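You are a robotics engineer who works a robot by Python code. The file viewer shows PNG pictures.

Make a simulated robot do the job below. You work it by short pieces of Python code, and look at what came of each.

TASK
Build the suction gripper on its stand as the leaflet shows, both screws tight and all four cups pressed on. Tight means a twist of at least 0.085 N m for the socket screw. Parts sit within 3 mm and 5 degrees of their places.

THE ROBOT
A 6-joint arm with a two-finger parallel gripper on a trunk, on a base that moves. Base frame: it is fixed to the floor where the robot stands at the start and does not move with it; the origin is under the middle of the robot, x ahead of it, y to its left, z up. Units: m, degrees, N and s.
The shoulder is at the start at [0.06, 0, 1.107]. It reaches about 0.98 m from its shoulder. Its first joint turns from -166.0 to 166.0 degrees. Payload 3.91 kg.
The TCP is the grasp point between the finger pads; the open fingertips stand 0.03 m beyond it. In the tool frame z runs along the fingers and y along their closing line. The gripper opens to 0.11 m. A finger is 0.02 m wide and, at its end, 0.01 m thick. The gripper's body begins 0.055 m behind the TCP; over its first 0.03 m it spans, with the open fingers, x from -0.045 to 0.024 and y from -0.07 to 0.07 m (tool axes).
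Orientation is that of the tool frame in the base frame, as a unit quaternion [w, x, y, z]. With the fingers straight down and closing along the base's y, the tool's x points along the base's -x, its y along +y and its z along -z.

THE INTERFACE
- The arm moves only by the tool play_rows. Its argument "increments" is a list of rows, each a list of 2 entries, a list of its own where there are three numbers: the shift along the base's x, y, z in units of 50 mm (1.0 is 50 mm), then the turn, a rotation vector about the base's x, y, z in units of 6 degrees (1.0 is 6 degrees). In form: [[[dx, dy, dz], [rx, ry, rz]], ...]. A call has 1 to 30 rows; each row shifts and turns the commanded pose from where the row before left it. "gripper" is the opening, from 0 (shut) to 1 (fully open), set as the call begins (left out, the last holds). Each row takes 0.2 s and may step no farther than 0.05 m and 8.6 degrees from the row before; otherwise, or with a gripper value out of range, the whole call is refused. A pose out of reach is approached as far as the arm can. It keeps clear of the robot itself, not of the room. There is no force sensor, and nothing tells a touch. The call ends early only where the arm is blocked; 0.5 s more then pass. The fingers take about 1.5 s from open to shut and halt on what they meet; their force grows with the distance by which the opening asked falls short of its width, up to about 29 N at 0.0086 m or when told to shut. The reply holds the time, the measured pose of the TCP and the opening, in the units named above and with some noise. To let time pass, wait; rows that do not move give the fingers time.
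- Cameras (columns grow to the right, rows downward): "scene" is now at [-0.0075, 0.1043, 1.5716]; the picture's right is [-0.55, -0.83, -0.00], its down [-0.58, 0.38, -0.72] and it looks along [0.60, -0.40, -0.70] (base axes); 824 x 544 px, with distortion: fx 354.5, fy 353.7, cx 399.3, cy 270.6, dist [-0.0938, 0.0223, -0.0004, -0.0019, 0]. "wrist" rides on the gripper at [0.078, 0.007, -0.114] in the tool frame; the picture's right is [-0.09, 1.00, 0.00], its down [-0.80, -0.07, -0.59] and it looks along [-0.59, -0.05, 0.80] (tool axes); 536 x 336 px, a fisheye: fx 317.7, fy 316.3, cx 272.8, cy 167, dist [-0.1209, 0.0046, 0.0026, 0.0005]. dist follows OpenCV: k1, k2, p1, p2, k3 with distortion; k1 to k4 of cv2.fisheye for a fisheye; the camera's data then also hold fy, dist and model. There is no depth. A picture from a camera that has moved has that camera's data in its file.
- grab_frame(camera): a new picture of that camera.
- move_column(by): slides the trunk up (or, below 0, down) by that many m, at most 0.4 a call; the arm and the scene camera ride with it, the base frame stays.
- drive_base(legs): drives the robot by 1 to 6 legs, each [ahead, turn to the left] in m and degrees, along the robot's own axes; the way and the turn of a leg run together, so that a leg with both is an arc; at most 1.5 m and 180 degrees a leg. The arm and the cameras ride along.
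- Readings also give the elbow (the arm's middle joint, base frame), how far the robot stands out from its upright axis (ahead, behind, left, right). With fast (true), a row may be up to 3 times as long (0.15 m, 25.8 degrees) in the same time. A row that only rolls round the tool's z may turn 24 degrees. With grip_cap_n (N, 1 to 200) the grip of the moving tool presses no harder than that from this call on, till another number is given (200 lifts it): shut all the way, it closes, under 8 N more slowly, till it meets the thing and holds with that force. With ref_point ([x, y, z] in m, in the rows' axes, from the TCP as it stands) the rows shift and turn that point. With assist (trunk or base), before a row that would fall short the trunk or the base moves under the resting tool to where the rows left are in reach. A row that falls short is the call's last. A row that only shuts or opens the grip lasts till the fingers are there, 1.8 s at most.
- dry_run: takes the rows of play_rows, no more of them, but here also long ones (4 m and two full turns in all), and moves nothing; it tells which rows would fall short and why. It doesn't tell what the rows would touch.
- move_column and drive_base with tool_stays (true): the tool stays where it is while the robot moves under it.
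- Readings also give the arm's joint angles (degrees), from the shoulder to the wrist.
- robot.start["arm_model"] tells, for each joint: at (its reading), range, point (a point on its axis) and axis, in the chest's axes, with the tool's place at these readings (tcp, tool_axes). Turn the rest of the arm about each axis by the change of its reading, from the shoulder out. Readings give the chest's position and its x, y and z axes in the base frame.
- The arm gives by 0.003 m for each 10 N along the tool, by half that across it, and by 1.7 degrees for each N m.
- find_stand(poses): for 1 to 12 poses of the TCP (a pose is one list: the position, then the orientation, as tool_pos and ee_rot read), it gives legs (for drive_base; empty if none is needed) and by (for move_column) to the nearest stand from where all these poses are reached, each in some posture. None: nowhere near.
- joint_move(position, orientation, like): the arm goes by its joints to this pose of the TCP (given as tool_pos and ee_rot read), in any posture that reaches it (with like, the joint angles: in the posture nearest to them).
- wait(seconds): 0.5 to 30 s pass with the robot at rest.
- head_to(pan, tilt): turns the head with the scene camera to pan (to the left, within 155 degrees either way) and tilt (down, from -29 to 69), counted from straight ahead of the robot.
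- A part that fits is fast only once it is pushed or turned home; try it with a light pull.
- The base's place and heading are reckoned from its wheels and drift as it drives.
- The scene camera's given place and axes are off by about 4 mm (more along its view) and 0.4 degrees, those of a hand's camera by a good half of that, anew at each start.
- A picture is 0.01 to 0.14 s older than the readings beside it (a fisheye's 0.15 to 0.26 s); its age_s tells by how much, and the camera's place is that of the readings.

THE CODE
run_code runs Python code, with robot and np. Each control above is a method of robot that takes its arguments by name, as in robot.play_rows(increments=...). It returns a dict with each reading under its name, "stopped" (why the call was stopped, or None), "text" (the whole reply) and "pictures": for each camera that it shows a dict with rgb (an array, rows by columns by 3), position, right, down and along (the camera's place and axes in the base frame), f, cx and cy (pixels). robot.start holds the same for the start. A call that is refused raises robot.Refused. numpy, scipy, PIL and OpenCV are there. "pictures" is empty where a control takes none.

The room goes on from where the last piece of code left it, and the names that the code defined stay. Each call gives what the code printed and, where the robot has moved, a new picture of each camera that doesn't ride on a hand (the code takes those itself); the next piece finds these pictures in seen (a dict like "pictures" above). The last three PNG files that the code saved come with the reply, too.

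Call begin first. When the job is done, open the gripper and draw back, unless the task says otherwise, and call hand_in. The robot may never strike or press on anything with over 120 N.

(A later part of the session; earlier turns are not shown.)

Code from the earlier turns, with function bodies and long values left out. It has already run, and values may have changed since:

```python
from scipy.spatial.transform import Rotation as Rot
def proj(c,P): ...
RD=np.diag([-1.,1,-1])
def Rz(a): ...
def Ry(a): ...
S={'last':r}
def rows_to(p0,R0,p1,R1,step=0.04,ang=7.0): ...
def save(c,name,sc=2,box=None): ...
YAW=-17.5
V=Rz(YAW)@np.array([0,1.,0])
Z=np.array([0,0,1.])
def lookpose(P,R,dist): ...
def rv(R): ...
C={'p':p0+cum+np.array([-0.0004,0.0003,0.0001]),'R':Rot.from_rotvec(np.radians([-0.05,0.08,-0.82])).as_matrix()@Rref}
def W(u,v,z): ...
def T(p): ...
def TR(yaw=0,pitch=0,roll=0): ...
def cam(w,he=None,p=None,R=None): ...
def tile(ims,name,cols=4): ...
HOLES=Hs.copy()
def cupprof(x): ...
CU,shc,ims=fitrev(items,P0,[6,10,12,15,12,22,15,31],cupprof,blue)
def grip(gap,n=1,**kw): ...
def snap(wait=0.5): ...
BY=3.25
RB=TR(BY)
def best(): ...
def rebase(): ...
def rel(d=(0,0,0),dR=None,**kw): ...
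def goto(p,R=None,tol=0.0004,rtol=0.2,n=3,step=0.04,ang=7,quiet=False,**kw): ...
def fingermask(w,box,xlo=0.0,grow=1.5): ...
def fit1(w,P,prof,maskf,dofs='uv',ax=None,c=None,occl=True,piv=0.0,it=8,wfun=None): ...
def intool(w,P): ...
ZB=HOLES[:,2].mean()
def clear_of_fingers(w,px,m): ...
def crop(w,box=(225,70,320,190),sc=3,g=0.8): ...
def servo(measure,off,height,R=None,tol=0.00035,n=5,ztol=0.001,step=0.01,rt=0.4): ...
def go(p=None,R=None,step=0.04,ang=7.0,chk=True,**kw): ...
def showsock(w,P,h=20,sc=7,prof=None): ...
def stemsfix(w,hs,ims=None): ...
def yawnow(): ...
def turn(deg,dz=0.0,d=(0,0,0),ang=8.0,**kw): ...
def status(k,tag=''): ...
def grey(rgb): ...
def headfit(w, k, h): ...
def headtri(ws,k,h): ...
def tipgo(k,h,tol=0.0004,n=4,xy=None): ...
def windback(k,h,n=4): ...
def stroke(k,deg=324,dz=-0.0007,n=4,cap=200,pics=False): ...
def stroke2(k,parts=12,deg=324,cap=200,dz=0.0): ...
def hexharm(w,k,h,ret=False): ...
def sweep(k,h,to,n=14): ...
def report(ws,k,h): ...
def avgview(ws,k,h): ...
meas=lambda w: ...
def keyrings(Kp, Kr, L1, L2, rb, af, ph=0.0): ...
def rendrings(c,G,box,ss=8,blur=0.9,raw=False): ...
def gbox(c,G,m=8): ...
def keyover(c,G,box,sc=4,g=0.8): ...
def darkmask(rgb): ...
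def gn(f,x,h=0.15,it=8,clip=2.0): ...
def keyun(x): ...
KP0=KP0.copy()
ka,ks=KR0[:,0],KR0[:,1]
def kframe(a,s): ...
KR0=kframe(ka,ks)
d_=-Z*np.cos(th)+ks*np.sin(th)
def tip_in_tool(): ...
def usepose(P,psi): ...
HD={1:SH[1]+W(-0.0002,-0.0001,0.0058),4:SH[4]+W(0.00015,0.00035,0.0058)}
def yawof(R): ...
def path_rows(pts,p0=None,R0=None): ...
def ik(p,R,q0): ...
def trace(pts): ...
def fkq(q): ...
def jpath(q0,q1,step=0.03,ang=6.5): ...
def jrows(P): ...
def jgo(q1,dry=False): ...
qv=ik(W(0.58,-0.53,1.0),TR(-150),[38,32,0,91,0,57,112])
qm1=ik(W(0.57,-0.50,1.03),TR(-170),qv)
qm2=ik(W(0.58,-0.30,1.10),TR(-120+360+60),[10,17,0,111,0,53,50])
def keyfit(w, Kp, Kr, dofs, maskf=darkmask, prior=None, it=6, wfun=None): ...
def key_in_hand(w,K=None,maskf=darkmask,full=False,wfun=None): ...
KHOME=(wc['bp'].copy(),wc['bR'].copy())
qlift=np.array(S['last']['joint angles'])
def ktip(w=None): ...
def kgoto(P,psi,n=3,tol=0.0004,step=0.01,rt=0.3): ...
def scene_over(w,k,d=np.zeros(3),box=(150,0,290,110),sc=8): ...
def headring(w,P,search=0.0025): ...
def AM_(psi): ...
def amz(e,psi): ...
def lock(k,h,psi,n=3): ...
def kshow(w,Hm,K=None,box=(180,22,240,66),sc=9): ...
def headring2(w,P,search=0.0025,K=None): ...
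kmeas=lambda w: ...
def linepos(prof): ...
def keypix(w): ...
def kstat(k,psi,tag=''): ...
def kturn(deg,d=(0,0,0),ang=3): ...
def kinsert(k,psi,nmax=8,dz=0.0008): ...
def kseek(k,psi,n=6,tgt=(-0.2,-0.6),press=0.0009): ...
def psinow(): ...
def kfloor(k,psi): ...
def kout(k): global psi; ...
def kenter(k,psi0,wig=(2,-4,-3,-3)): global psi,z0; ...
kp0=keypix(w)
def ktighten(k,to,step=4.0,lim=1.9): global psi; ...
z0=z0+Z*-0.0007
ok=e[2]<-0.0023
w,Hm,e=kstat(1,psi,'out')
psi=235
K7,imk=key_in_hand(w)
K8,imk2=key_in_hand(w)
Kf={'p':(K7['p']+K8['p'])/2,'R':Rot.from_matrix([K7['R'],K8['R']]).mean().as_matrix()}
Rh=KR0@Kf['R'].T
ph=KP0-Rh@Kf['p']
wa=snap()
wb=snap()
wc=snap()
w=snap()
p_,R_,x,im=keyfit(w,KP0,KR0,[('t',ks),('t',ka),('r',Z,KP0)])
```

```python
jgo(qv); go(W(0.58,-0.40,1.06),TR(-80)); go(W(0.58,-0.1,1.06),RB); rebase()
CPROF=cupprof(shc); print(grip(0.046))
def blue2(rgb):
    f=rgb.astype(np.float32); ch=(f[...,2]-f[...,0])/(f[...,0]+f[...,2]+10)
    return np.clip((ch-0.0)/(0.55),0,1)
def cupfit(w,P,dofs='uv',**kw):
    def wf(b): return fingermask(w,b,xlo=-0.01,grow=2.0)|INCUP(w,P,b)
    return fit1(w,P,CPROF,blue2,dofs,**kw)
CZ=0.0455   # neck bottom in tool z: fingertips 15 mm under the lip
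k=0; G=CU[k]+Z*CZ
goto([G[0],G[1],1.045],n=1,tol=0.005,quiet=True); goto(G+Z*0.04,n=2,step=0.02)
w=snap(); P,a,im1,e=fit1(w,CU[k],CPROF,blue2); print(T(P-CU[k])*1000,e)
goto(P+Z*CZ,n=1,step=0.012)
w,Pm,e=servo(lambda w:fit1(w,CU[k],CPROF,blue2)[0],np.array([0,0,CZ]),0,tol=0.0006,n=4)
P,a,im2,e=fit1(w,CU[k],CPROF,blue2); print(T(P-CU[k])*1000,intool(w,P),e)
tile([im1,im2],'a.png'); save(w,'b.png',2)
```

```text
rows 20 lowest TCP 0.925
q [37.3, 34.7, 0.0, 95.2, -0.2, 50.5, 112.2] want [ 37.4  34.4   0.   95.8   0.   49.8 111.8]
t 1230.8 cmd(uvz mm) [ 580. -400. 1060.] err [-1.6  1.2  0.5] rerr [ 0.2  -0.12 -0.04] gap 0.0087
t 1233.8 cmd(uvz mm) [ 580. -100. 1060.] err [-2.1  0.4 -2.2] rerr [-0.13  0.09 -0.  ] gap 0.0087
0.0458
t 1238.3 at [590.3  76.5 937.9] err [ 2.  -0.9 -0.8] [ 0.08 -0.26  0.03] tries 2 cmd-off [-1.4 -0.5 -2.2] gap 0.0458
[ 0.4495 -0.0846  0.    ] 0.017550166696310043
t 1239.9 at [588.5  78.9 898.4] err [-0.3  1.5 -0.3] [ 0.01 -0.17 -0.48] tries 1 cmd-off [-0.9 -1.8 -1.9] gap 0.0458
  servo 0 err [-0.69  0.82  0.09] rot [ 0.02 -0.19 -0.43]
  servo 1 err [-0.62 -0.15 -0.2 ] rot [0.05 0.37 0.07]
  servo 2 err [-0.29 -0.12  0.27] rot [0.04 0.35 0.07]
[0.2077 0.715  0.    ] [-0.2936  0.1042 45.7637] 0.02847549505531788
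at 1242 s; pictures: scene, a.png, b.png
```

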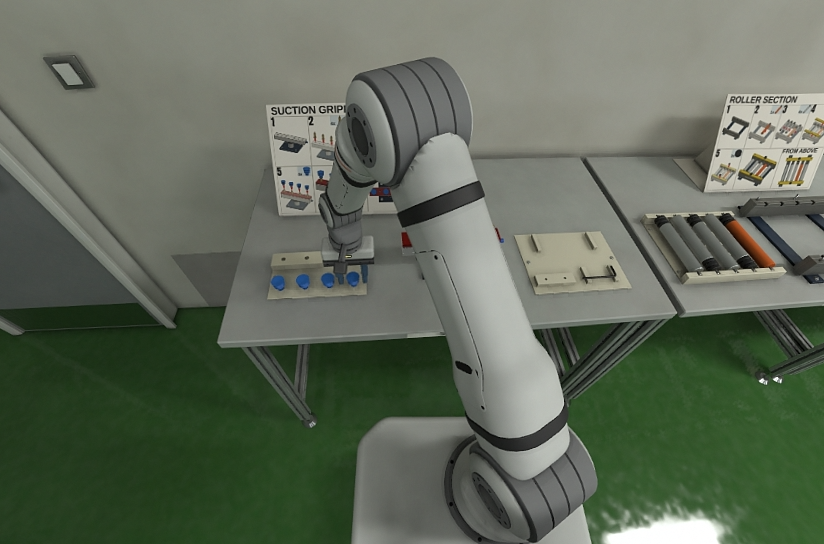

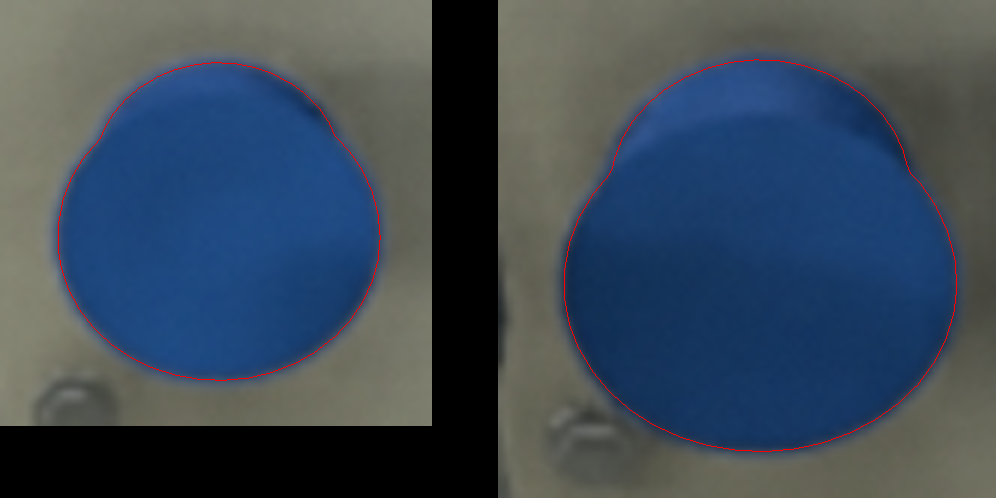

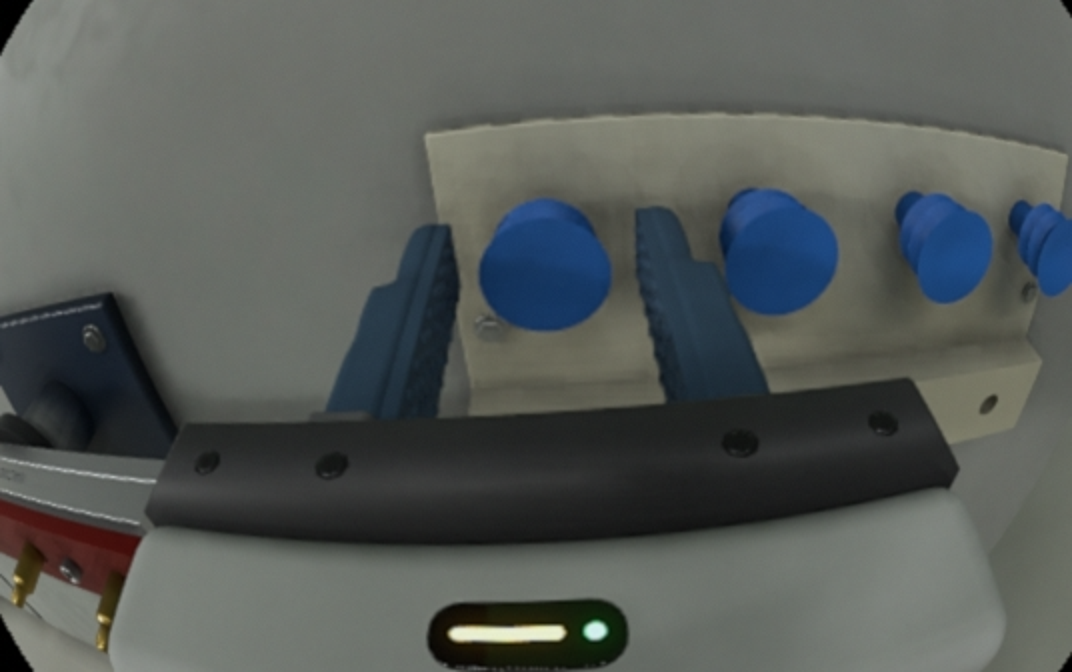

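```python
coff=intool(w,P)/1000
print('gap',grip(0.0,grip_cap_n=25)); w0=snap()
def cup_in_hand(w,off):
    wf=lambda b:fingermask(w,b,xlo=-0.01,grow=2.5)
    P,a,im,e=fit1(w,w['bp']+w['bR']@off,CPROF,blue2,'uva',ax=-w['bR'][:,2],piv=0.030,wfun=wf)
    o=intool(w,P); tl=np.degrees(w['bR'].T@a)[:2]; print('cup in tool',np.round(o,2),'tilt',np.round(tl,1),round(e,3)); return o/1000,tl,im
o0,t0_,im0=cup_in_hand(w0,coff)
rel(Z*0.004,quiet=True); rel(Z*0.03,step=0.008,quiet=True); w1=snap(); o1,t1_,im1=cup_in_hand(w1,coff); print(w1['gap'])
tile([im0,im1],'a.png'); save(w1,'b.png',2)
```

```text
gap 0.0291
cup in tool [ 0.14  0.23 45.77] tilt [-0.7 -0. ] 0.029
cup in tool [ 0.02  0.17 45.77] tilt [-0.7 -0. ] 0.025
0.029
at 1246 s; pictures: scene, a.png, b.png
```

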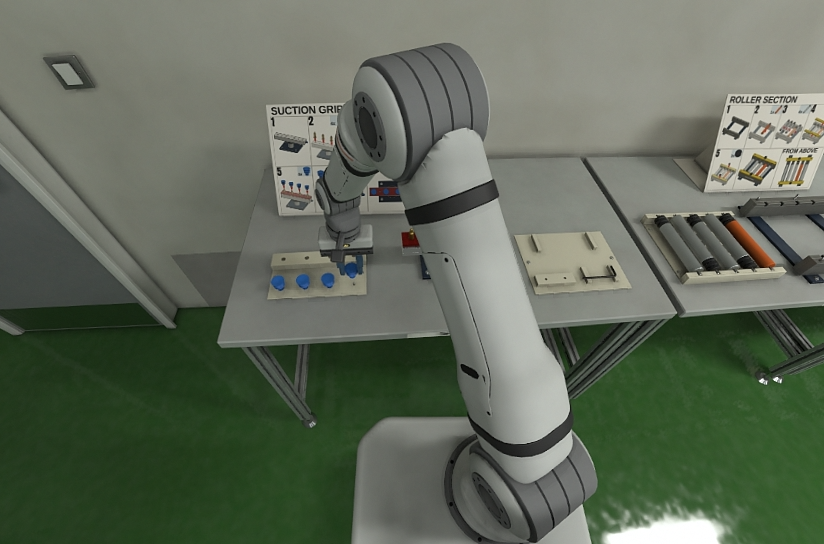

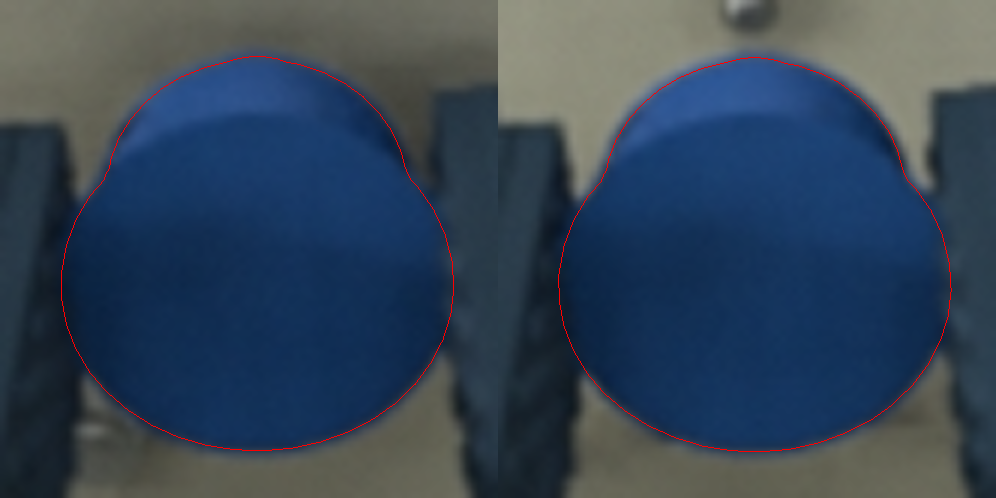

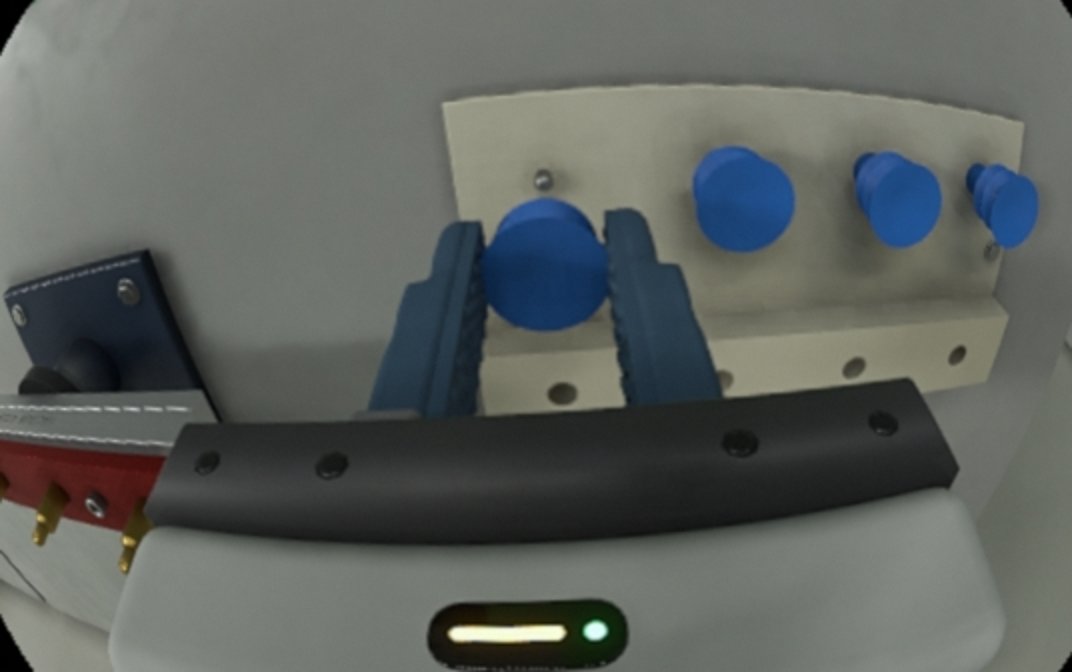

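```python
ZT=ZB+0.0408; ZSH=ZB+0.0302   # barb tip, stem shoulder
coff=np.array([(coff[0]+o1[0])/2,0.00015,coff[2]])
def barref(w,ks=(1,4)):
    out=[]
    for k in ks:
        px=proj(cam(w),HD[k])
        if clear_of_fingers(w,px,11) and abs((HD[k]-w['bp'])@V)<0.11: out.append(headring(w,HD[k])-HD[k])
    return np.mean(out,0)
def over_stem(h,coff):
    H=np.array([HOLES[h][0],HOLES[h][1],ZT]); p=H-RB@coff
    goto([*best()[0][:2],1.075],n=1,tol=0.005,quiet=True); goto([p[0],p[1],1.075],n=1,tol=0.005,quiet=True); goto(p+Z*0.035,n=2,step=0.015)
    w=snap(); ims=[]; ds=stemsfix(w,[h],ims)[0]; db=barref(w); print('stem',T(ds)*1000,'heads',T(db)*1000)
    return H,ds,db,ims,w
H,ds,db,ims,w=over_stem(0,coff); o2,t2,im2=cup_in_hand(w,coff)
tile(ims+[showsock(w,HD[1]+db,16,8,[(0,5),(0.01,5)]),im2],'a.png'); save(w,'b.png',3,(100,0,436,190))
```

```text
t 1250.0 at [ 657.3  -62.6 1056. ] err [0.4 0.  0.8] [ 0.04 -0.16  0.02] tries 2 cmd-off [-1.7 -0.1 -3.4] gap 0.029
stem [-0.398   0.0692  0.    ] heads [-0.6  0.4  0. ]
cup in tool [ 0.09  0.15 45.76] tilt [-0.4 -0. ] 0.022
at 1251 s; pictures: scene, a.png, b.png
```

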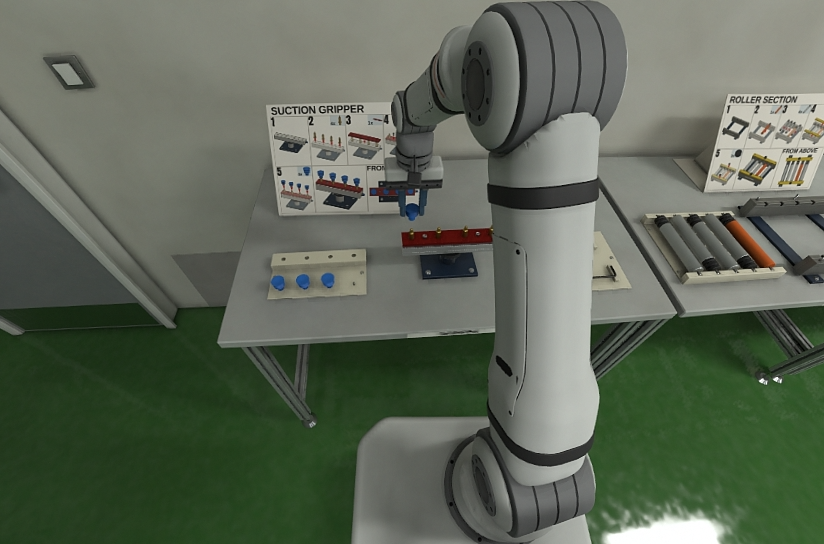

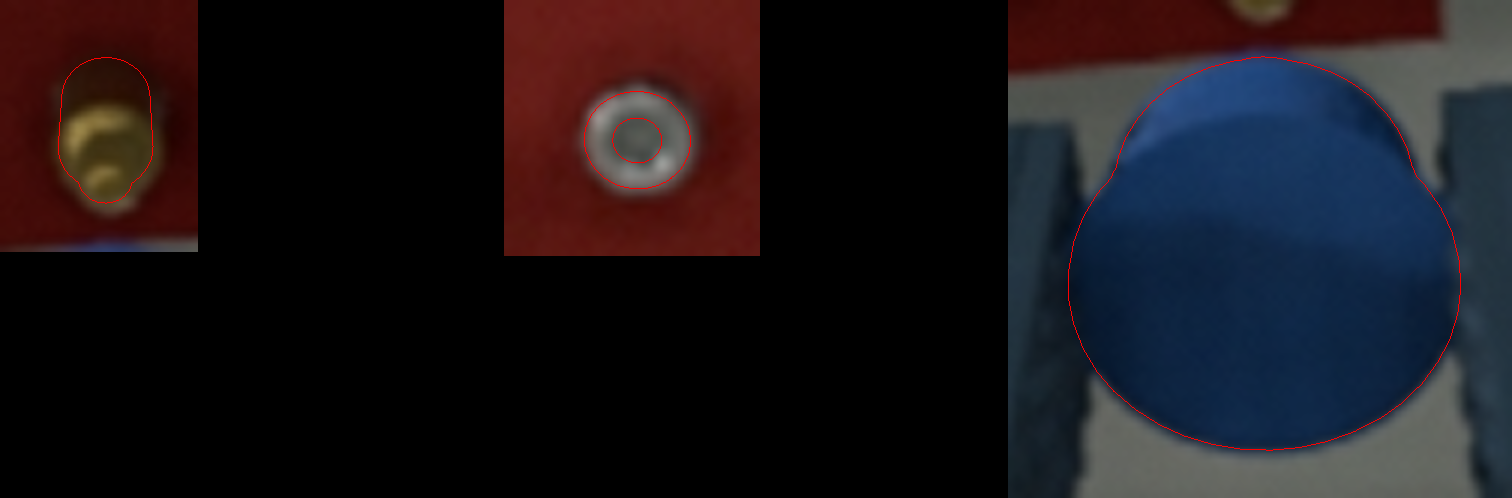

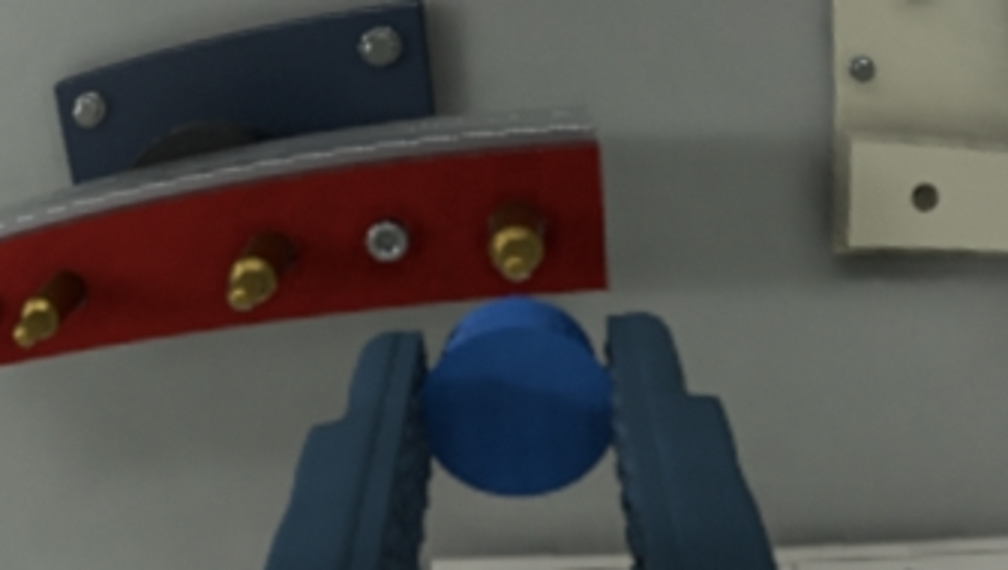

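```python
def cup_down(H,dH,coff,steps,stop=0.003):
    meas=lambda w:H+barref(w)+dH
    w,Hm,e=servo(meas,coff,0.003,tol=0.0004,n=6)
    CS.update(z0=(C['p']-w['bp'])[2],meas=meas,e=e)
    return cup_steps(coff,steps,stop)
CS={}
def cup_steps(coff,steps,stop,corr=0.4):
    ims=[]; e=CS['e']
    for dz in steps:
        rel(-Z*dz-np.array([e[0],e[1],0])*corr*(e[2]>-0.003),quiet=True,chk=False)
        w=snap(); e=w['bp']+w['bR']@coff-CS['meas'](w); lag=(C['p']-w['bp'])[2]-CS['z0']; CS['e']=e; CS['lag']=lag
        print(np.round(T(e)*1000,2),'lag',round(lag*1000,1),'gap',w['gap'],end=' '); o,tl,im=cup_in_hand(w,coff); ims.append(crop(w,(225,60,320,175),3))
        if lag<-stop or abs(tl[0])>4 or abs(o[0]-coff[0])>0.0015: break
    return ims
ims=cup_down(H,W(0.0002,0,0),coff,[0.002]*8); tile(ims,'a.png',4)
```

```text
servo 0 err [-0.6   0.51 32.02] rot [ 0.01 -0.08  0.01]
  servo 1 err [-0.56  0.55  0.29] rot [ 0.02 -0.08  0.02]
  servo 2 err [0.29 0.25 0.08] rot [-0.   -0.02  0.02]
[0.47 0.29 1.24] lag -0.2 gap 0.029 cup in tool [-0.04  0.17 45.76] tilt [-0.2 -0. ] 0.025
[ 0.69 -0.66 -1.15] lag 0.2 gap 0.029 cup in tool [-0.18  0.18 45.76] tilt [0.1 0. ] 0.024
numpy/_core/fromnumeric.py:3860: RuntimeWarning: Mean of empty slice.
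  return _methods._mean(a, axis=axis, dtype=dtype,
numpy/_core/_methods.py:144: RuntimeWarning: invalid value encountered in scalar divide
  ret = ret.dtype.type(ret / rcount)
[nan nan nan] lag -1.0 gap 0.029 cup in tool [-0.29  0.16 45.76] tilt [0.6 0. ] 0.024
Traceback (most recent call last):
  File "code24", line 11, in rel
    return go(C['p']+np.array(d),C['R'] if dR is None else dR@C['R'],**kw)
  File "code42", line 10, in go
    r=_go(p,R,step=step,ang=ang,**kw)
  File "code12", line 14, in go
    r=play(rows,**kw); C['p']=p.copy(); C['R']=R.copy()
  File "code3", line 25, in play
    r=upd(robot.play_rows(increments=rows[i:i+30],**kw))
          ~~~~~~~~~~~~~~~^^^^^^^^^^^^^^^^^^^^^^^^^^^^^^
Refused: NaN is not a number from -30 to 30
at 1257 s; pictures: scene
```

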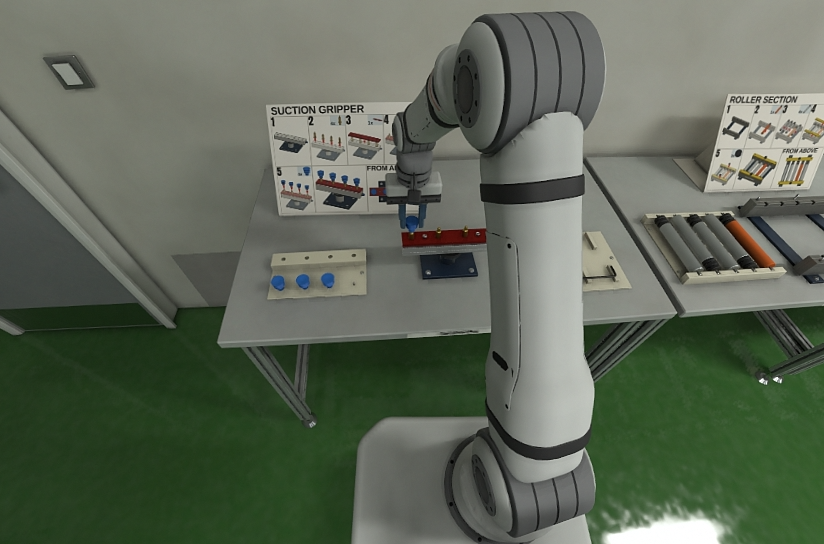

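```python
def barref(w,ks=(1,4)):
    out=[]
    for k in ks:
        px=proj(cam(w),HD[k])
        if clear_of_fingers(w,px,8) and abs((HD[k]-w['bp'])@V)<0.11: out.append(headring(w,HD[k])-HD[k])
    if out: CS['ref']=np.mean(out,0)
    return CS.get('ref',np.zeros(3))
w=snap(); CS['e']=w['bp']+w['bR']@coff-CS['meas'](w); print(T(CS['e'])*1000)
ims=cup_steps(coff,[0.0015]*8,0.006); tile(ims,'a.png',4)
```

```text
[-0.1502 -0.0613 -2.64  ]
[ 0.12 -0.16 -4.38] lag -0.0 gap 0.029 cup in tool [-0.16  0.17 45.76] tilt [0.2 0. ] 0.025
[ 0.09  0.03 -5.34] lag -0.6 gap 0.029 cup in tool [ 0.14  0.18 45.76] tilt [-0.7 -0. ] 0.026
[-0.79 -0.24 -6.67] lag -0.8 gap 0.029 cup in tool [ 0.25  0.19 45.76] tilt [-1.  -0.1] 0.026
[ 0.05 -0.64 -8.3 ] lag -0.6 gap 0.029 cup in tool [ 0.27  0.19 45.76] tilt [-1.1 -0.1] 0.026
[-0.21 -0.47 -8.47] lag -1.9 gap 0.029 cup in tool [ 0.22  0.18 45.76] tilt [-0.9 -0. ] 0.026
[ 0.12  0.06 -8.75] lag -3.2 gap 0.029 cup in tool [ 0.27  0.19 45.76] tilt [-1.  -0.1] 0.027
[ 0.4   0.   -8.95] lag -4.5 gap 0.029 cup in tool [ 0.29  0.2  45.76] tilt [-1.  -0.1] 0.026
[ 0.73  0.07 -8.94] lag -6.0 gap 0.029 cup in tool [ 0.4   0.2  45.76] tilt [-1.3 -0.1] 0.026
at 1265 s; pictures: scene, a.png
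```

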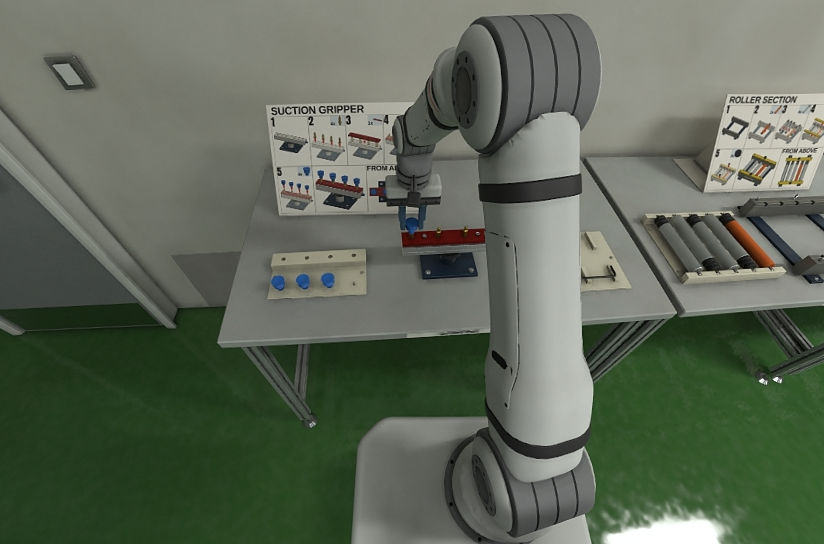

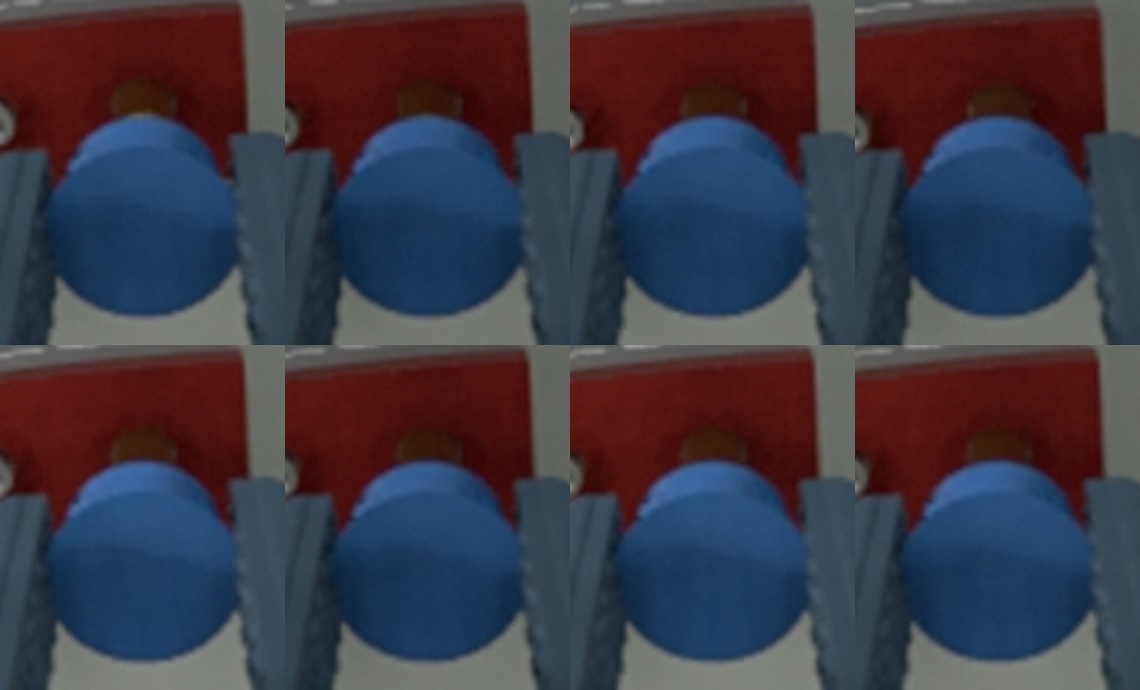

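```python
ims=cup_steps(coff,[0.0015]*3,0.0105)
rel(Z*-CS['lag'],step=0.003,quiet=True,chk=False); print('relaxed'); ims+=cup_steps(coff,[0,-0.001,-0.001],1)
tile(ims,'a.png',3)
```

```text
[ 0.72  0.07 -8.94] lag -7.5 gap 0.029 cup in tool [ 0.41  0.19 45.76] tilt [-1.3 -0.1] 0.027
[ 1.13  0.26 -9.11] lag -8.8 gap 0.029 cup in tool [ 0.4   0.19 45.76] tilt [-1.2 -0.1] 0.028
[ 1.43  0.25 -8.87] lag -10.5 gap 0.029 cup in tool [ 0.78  0.15 45.75] tilt [-2.3 -0.1] 0.028
relaxed
[-0.36  0.14 -8.41] lag -0.5 gap 0.029 cup in tool [ 0.5   0.15 45.76] tilt [-1.7 -0.1] 0.028
[-0.72  0.08 -8.42] lag 0.5 gap 0.029 cup in tool [ 0.42  0.17 45.76] tilt [-1.5 -0.1] 0.028
[-0.71  0.09 -8.41] lag 1.5 gap 0.029 cup in tool [ 0.42  0.17 45.76] tilt [-1.6 -0.1] 0.028
at 1271 s; pictures: scene, a.png
```

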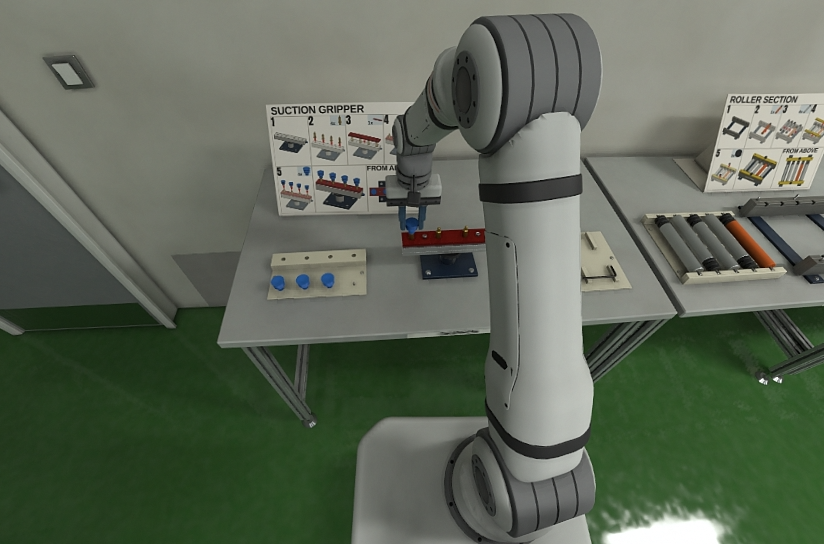

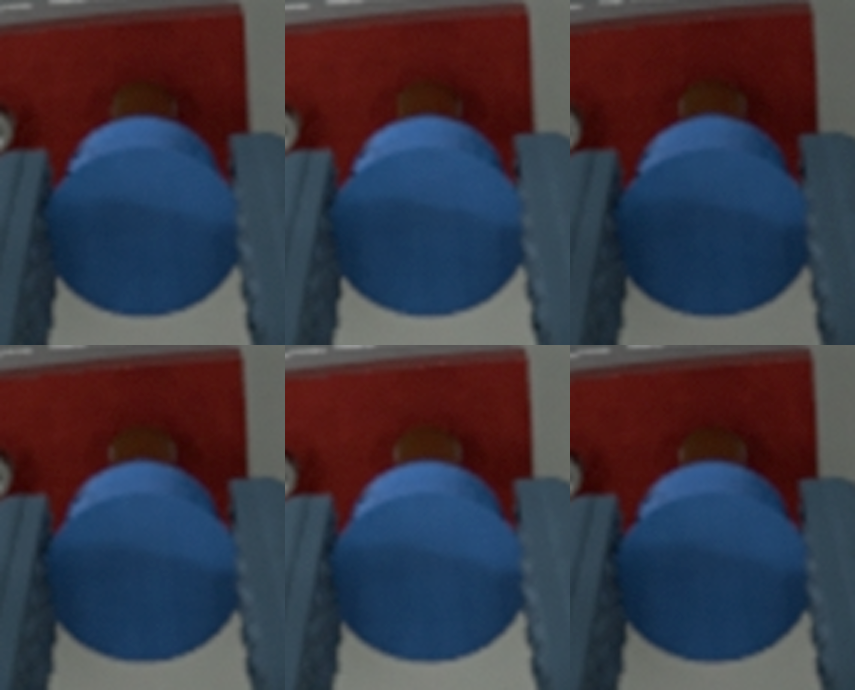

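```python
ims=cup_steps(coff,[-0.001],1)
ims=cup_steps(coff,[0.003,0.003],1); rel(Z*-CS['lag'],step=0.003,quiet=True,chk=False)
print(grip(0.046)); rel(Z*0.06,step=0.012,quiet=True); rebase(); grip(0.11)
ws=[]
for P,yaw,pitch,roll,dist in [(H+Z*-0.005,BY,-30,0,0.25),(H+Z*-0.005,BY,-10,-40,0.24)]:
    R=TR(yaw,pitch,roll); p=lookpose(P,R,dist); print(T(p),[np.round(T(p+R@[0,y,0.03]),3) for y in(-0.06,0.06)], robot.dry_run(increments=rows_to(C['p'],C['R'],p,R))['text'])
```

```text
[-1.04  0.03 -8.48] lag 2.6 gap 0.029 cup in tool [ 0.37  0.15 45.76] tilt [-1.4 -0.1] 0.027
[-0.25 -0.49 -8.4 ] lag -0.5 gap 0.029 cup in tool [ 0.41  0.16 45.76] tilt [-1.5 -0.1] 0.028
[ 0.78 -0.25 -8.7 ] lag -3.2 gap 0.029 cup in tool [ 0.49  0.15 45.76] tilt [-1.7 -0.1] 0.028
0.0465
[ 0.5811 -0.0612  1.0589] [array([ 0.599, -0.121,  1.035]), array([ 0.593, -0.001,  1.031])] every row is in reach
[0.6218 0.0037 1.0466] [array([ 0.63 , -0.061,  1.063]), array([0.624, 0.03 , 0.985])] every row is in reach
at 1278 s; pictures: scene
```

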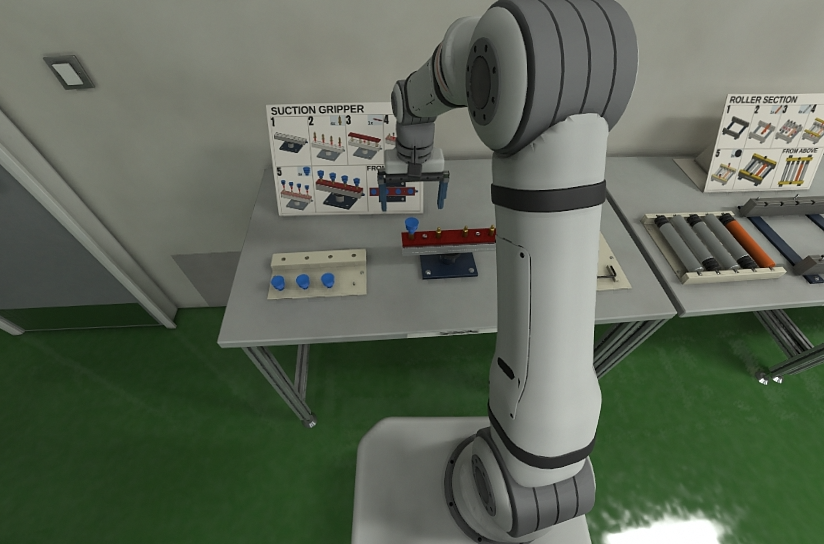

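```python
def lowR(az,tilt): return Rz(YAW+az)@Ry(-tilt)@RD
R=lowR(-58,52); p=lookpose(H+Z*-0.005,R,0.235); print(T(p),[np.round(T(p+R@[0,y,0.03]),3) for y in(-0.06,0.06)])
go(W(0.62,0.02,1.09),TR(-58)); go(p+Z*0.03,R); go(p,R); w=snap(); print(S['last']['joint angles'])
c=cam(w); Pc,a,im,e=fit1(w,np.array([H[0],H[1],ZSH]),CPROF,blue2,'uvz',occl=False); print(T(Pc-np.array([H[0],H[1],ZSH]))*1000)
x,y=np.round(proj(c,H)).astype(int)
tile([crop(w,(x-60,y-60,x+60,y+60),6)[::-1,::-1]],'a.png'); save(w['rgb'][::-1,::-1],'b.png',2)
go(p+Z*0.03,R); go(W(0.62,0.02,1.09),TR(-58)); go(W(0.60,0.10,1.06),RB); rebase()
```

```text
[0.6113 0.0143 1.0202] [array([ 0.573, -0.038,  1.002]), array([0.675, 0.026, 1.002])]
t 1280.4 cmd(uvz mm) [ 620.   20. 1090.] err [ 0.8 -1.5 -0.3] rerr [0.   0.   0.04] gap 0.1098
t 1282.4 cmd(uvz mm) [ 611.3   14.3 1050.2] err [ 1.4 -1.2 -0.4] rerr [0.26 0.04 0.18] gap 0.1098
t 1283.0 cmd(uvz mm) [ 611.3   14.3 1020.2] err [ 0.8 -2.   0.5] rerr [ 0.1   0.05 -0.4 ] gap 0.1098
[-41.1, 34.2, 0.0, 108.0, -58.7, 65.2, 138.2]
[  5.7408 -10.2059   0.267 ]
t 1284.1 cmd(uvz mm) [ 611.3   14.3 1050.2] err [ 1.3 -1.1 -0.5] rerr [ 0.31  0.19 -0.15] gap 0.1098
t 1286.2 cmd(uvz mm) [ 620.   20. 1090.] err [ 1.2 -0.9 -0.1] rerr [0.15 0.07 0.04] gap 0.1098
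t 1288.4 cmd(uvz mm) [ 600.  100. 1060.] err [0.7 0.5 0.7] rerr [-0.13  0.09  0.24] gap 0.1098
at 1288 s; pictures: scene, a.png, b.png
```

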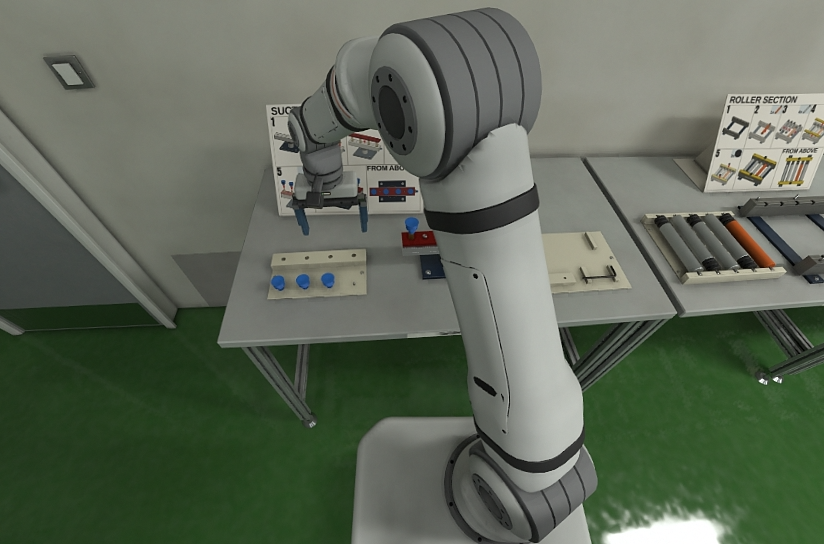

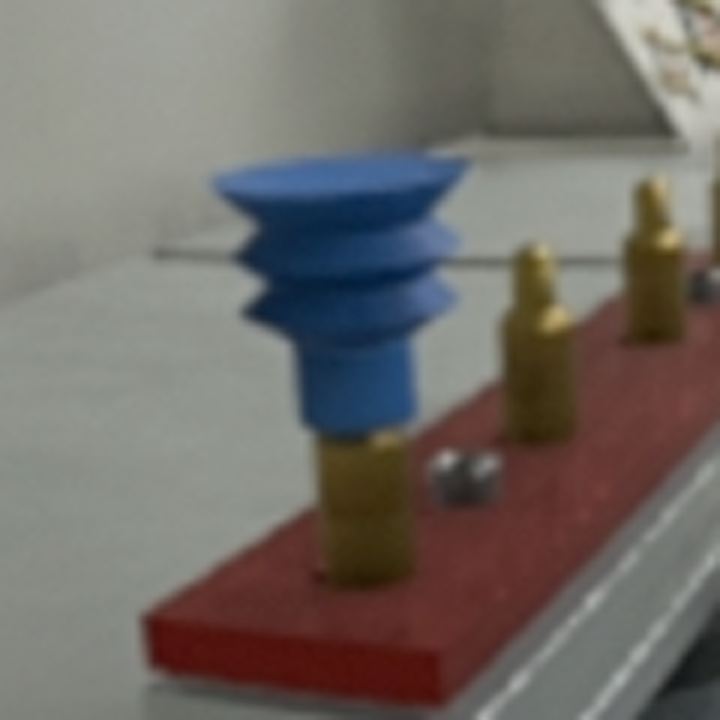

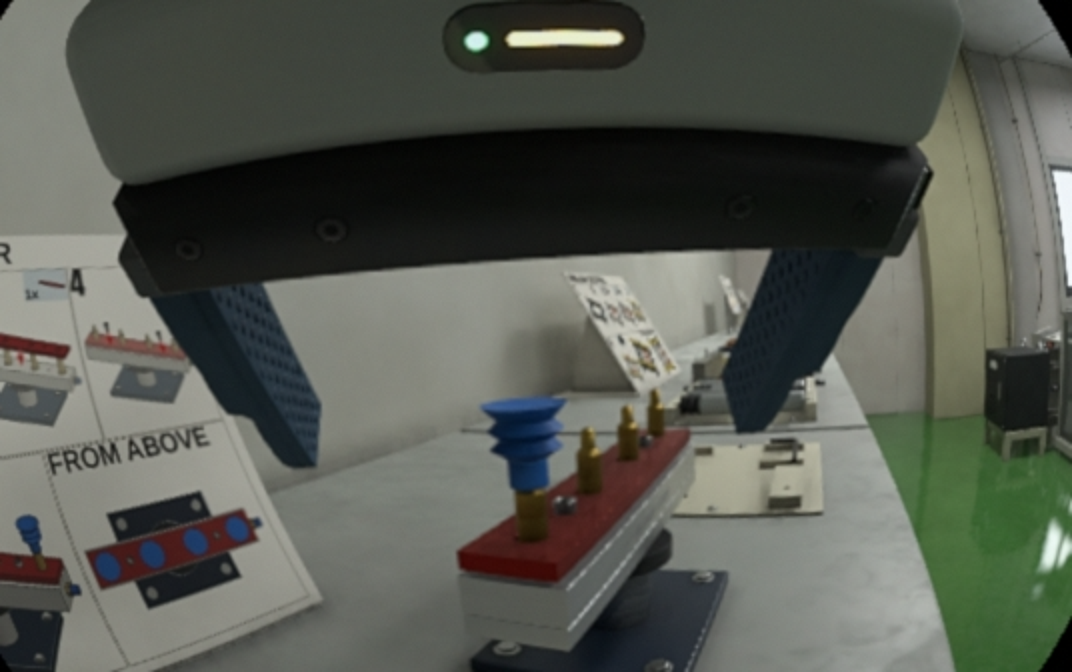

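```python
def pick_cup(k):
    G=CU[k]+Z*CZ
    goto([*best()[0][:2],1.075],n=1,tol=0.005,rtol=2,quiet=True); goto([G[0],G[1],1.06],n=1,tol=0.005,quiet=True); grip(0.046)
    goto(G+Z*0.04,n=2,step=0.025,quiet=True)
    w=snap(); P,a,im1,e=fit1(w,CU[k],CPROF,blue2); print('cup',T(P-CU[k])*1000,e); assert np.linalg.norm(P-CU[k])<0.003
    goto(P+Z*CZ,n=1,step=0.012,quiet=True)
    w,Pm,e=servo(lambda w:fit1(w,CU[k],CPROF,blue2)[0],np.array([0,0,CZ]),0,tol=0.0006,n=4)
    o=intool(w,Pm)/1000; g=grip(0.0,grip_cap_n=25); print('gap',g); assert 0.027<g<0.032
    rel(Z*0.004,quiet=True); rel(Z*0.03,step=0.008,quiet=True); w1=snap(); o1,t1,im=cup_in_hand(w1,o); assert abs(t1[0])<3
    return np.array([(o[0]+o1[0])/2,0.00015,o[2]])
def put_cup(h,coff):
    H,ds,db,ims,w=over_stem(h,coff); assert np.linalg.norm(ds-db)<0.0015
    ims=cup_down(H,W(0.0002,0,0),coff,[0.002]*6+[0.0015]*2,stop=0.0025)
    if CS['e'][2]>-0.007: print('NOT DOWN'); return ims,False
    ims+=cup_steps(coff,[0.002]*5,0.0075)
    rel(Z*-CS['lag'],step=0.003,quiet=True,chk=False); print('relaxed, pull'); ims+=cup_steps(coff,[-0.0015,-0.0015],1); zpull=CS['e'][2]
    ims+=cup_steps(coff,[0.003,0.003],1); rel(Z*-CS['lag'],step=0.003,quiet=True,chk=False)
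    if zpull>-0.0075: print('CAME UP'); return ims,False
    grip(0.046); ims.append(crop(snap(),(225,60,320,175),3)); rel(Z*0.06,step=0.012,quiet=True); rebase(); return ims,True
coff=pick_cup(1); ims,ok=put_cup(2,coff); tile(ims[::2]+ims[-1:],'a.png',5); print(ok)
```

```text
cup [0.3074 0.0554 0.    ] 0.01732294261455536
  servo 0 err [ 0.29 -0.95  0.25] rot [ 0.22 -0.19  0.03]
  servo 1 err [0.21 0.13 0.35] rot [ 0.23 -0.19  0.03]
gap 0.0293
cup in tool [-0.2   0.15 45.85] tilt [1.  0.1] 0.026
t 1304.7 at [ 660.2 -125.6 1054.8] err [-0.4  1.1 -0.5] [ 0.07 -0.08  0.02] tries 2 cmd-off [0.8 0.5 1.6] gap 0.0293
stem [-0.069   0.1566  0.    ] heads [-0.6  0.3  0. ]
  servo 0 err [-0.27  1.06 31.63] rot [ 0.08 -0.07 -0.05]
  servo 1 err [0.39 0.14 1.78] rot [ 0.06 -0.13 -0.06]
  servo 2 err [ 0.8   0.04 -0.06] rot [ 0.07 -0.09 -0.04]
  servo 3 err [-0.12  0.08  0.91] rot [ 0.07 -0.1   0.  ]
[ 0.3  -0.01  0.99] lag 0.9 gap 0.0293 cup in tool [-0.05  0.14 45.85] tilt [0.8 0. ] 0.023
[-0.16  0.14 -0.43] lag 0.3 gap 0.0293 cup in tool [ 0.    0.16 45.85] tilt [0.7 0. ] 0.023
[ 0.22  0.13 -3.34] lag 1.2 gap 0.0293 cup in tool [-0.11  0.16 45.85] tilt [1.  0.1] 0.023
[ 0.62  0.05 -5.05] lag 1.0 gap 0.0293 cup in tool [ 0.09  0.18 45.85] tilt [0.6 0. ] 0.023
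[ 0.68  0.2  -7.11] lag 1.0 gap 0.0293 cup in tool [ 0.62  0.19 45.85] tilt [-0.9 -0. ] 0.026
[ 0.41  0.28 -8.31] lag 0.2 gap 0.0293 cup in tool [ 0.59  0.19 45.85] tilt [-0.8 -0. ] 0.025
[ 0.69  0.15 -8.32] lag -1.3 gap 0.0293 cup in tool [ 0.61  0.19 45.85] tilt [-0.9 -0. ] 0.025
[ 0.73  0.17 -8.34] lag -2.8 gap 0.0293 cup in tool [ 0.72  0.19 45.85] tilt [-1.1 -0.1] 0.025
[ 1.1   0.02 -9.01] lag -4.1 gap 0.0293 cup in tool [ 0.68  0.2  45.85] tilt [-1.  -0.1] 0.025
[ 1.09  0.04 -8.82] lag -6.3 gap 0.0293 cup in tool [ 0.84  0.19 45.84] tilt [-1.4 -0.1] 0.026
[ 1.22  0.04 -8.82] lag -8.3 gap 0.0293 cup in tool [ 0.96  0.19 45.84] tilt [-1.6 -0.1] 0.025
relaxed, pull
[ 0.97  0.2  -8.02] lag 0.7 gap 0.0293 cup in tool [ 1.01  0.17 45.84] tilt [-1.6 -0.1] 0.026
[ 1.18  0.29 -8.03] lag 2.2 gap 0.0293 cup in tool [ 1.03  0.16 45.85] tilt [-1.8 -0.1] 0.025
[ 0.75  0.28 -7.67] lag -1.2 gap 0.0293 cup in tool [ 1.04  0.17 45.84] tilt [-1.8 -0.1] 0.025
[ 1.04  0.16 -8.3 ] lag -3.5 gap 0.0293 cup in tool [ 1.05  0.18 45.84] tilt [-1.7 -0.1] 0.026
True
at 1327 s; pictures: scene, a.png
```

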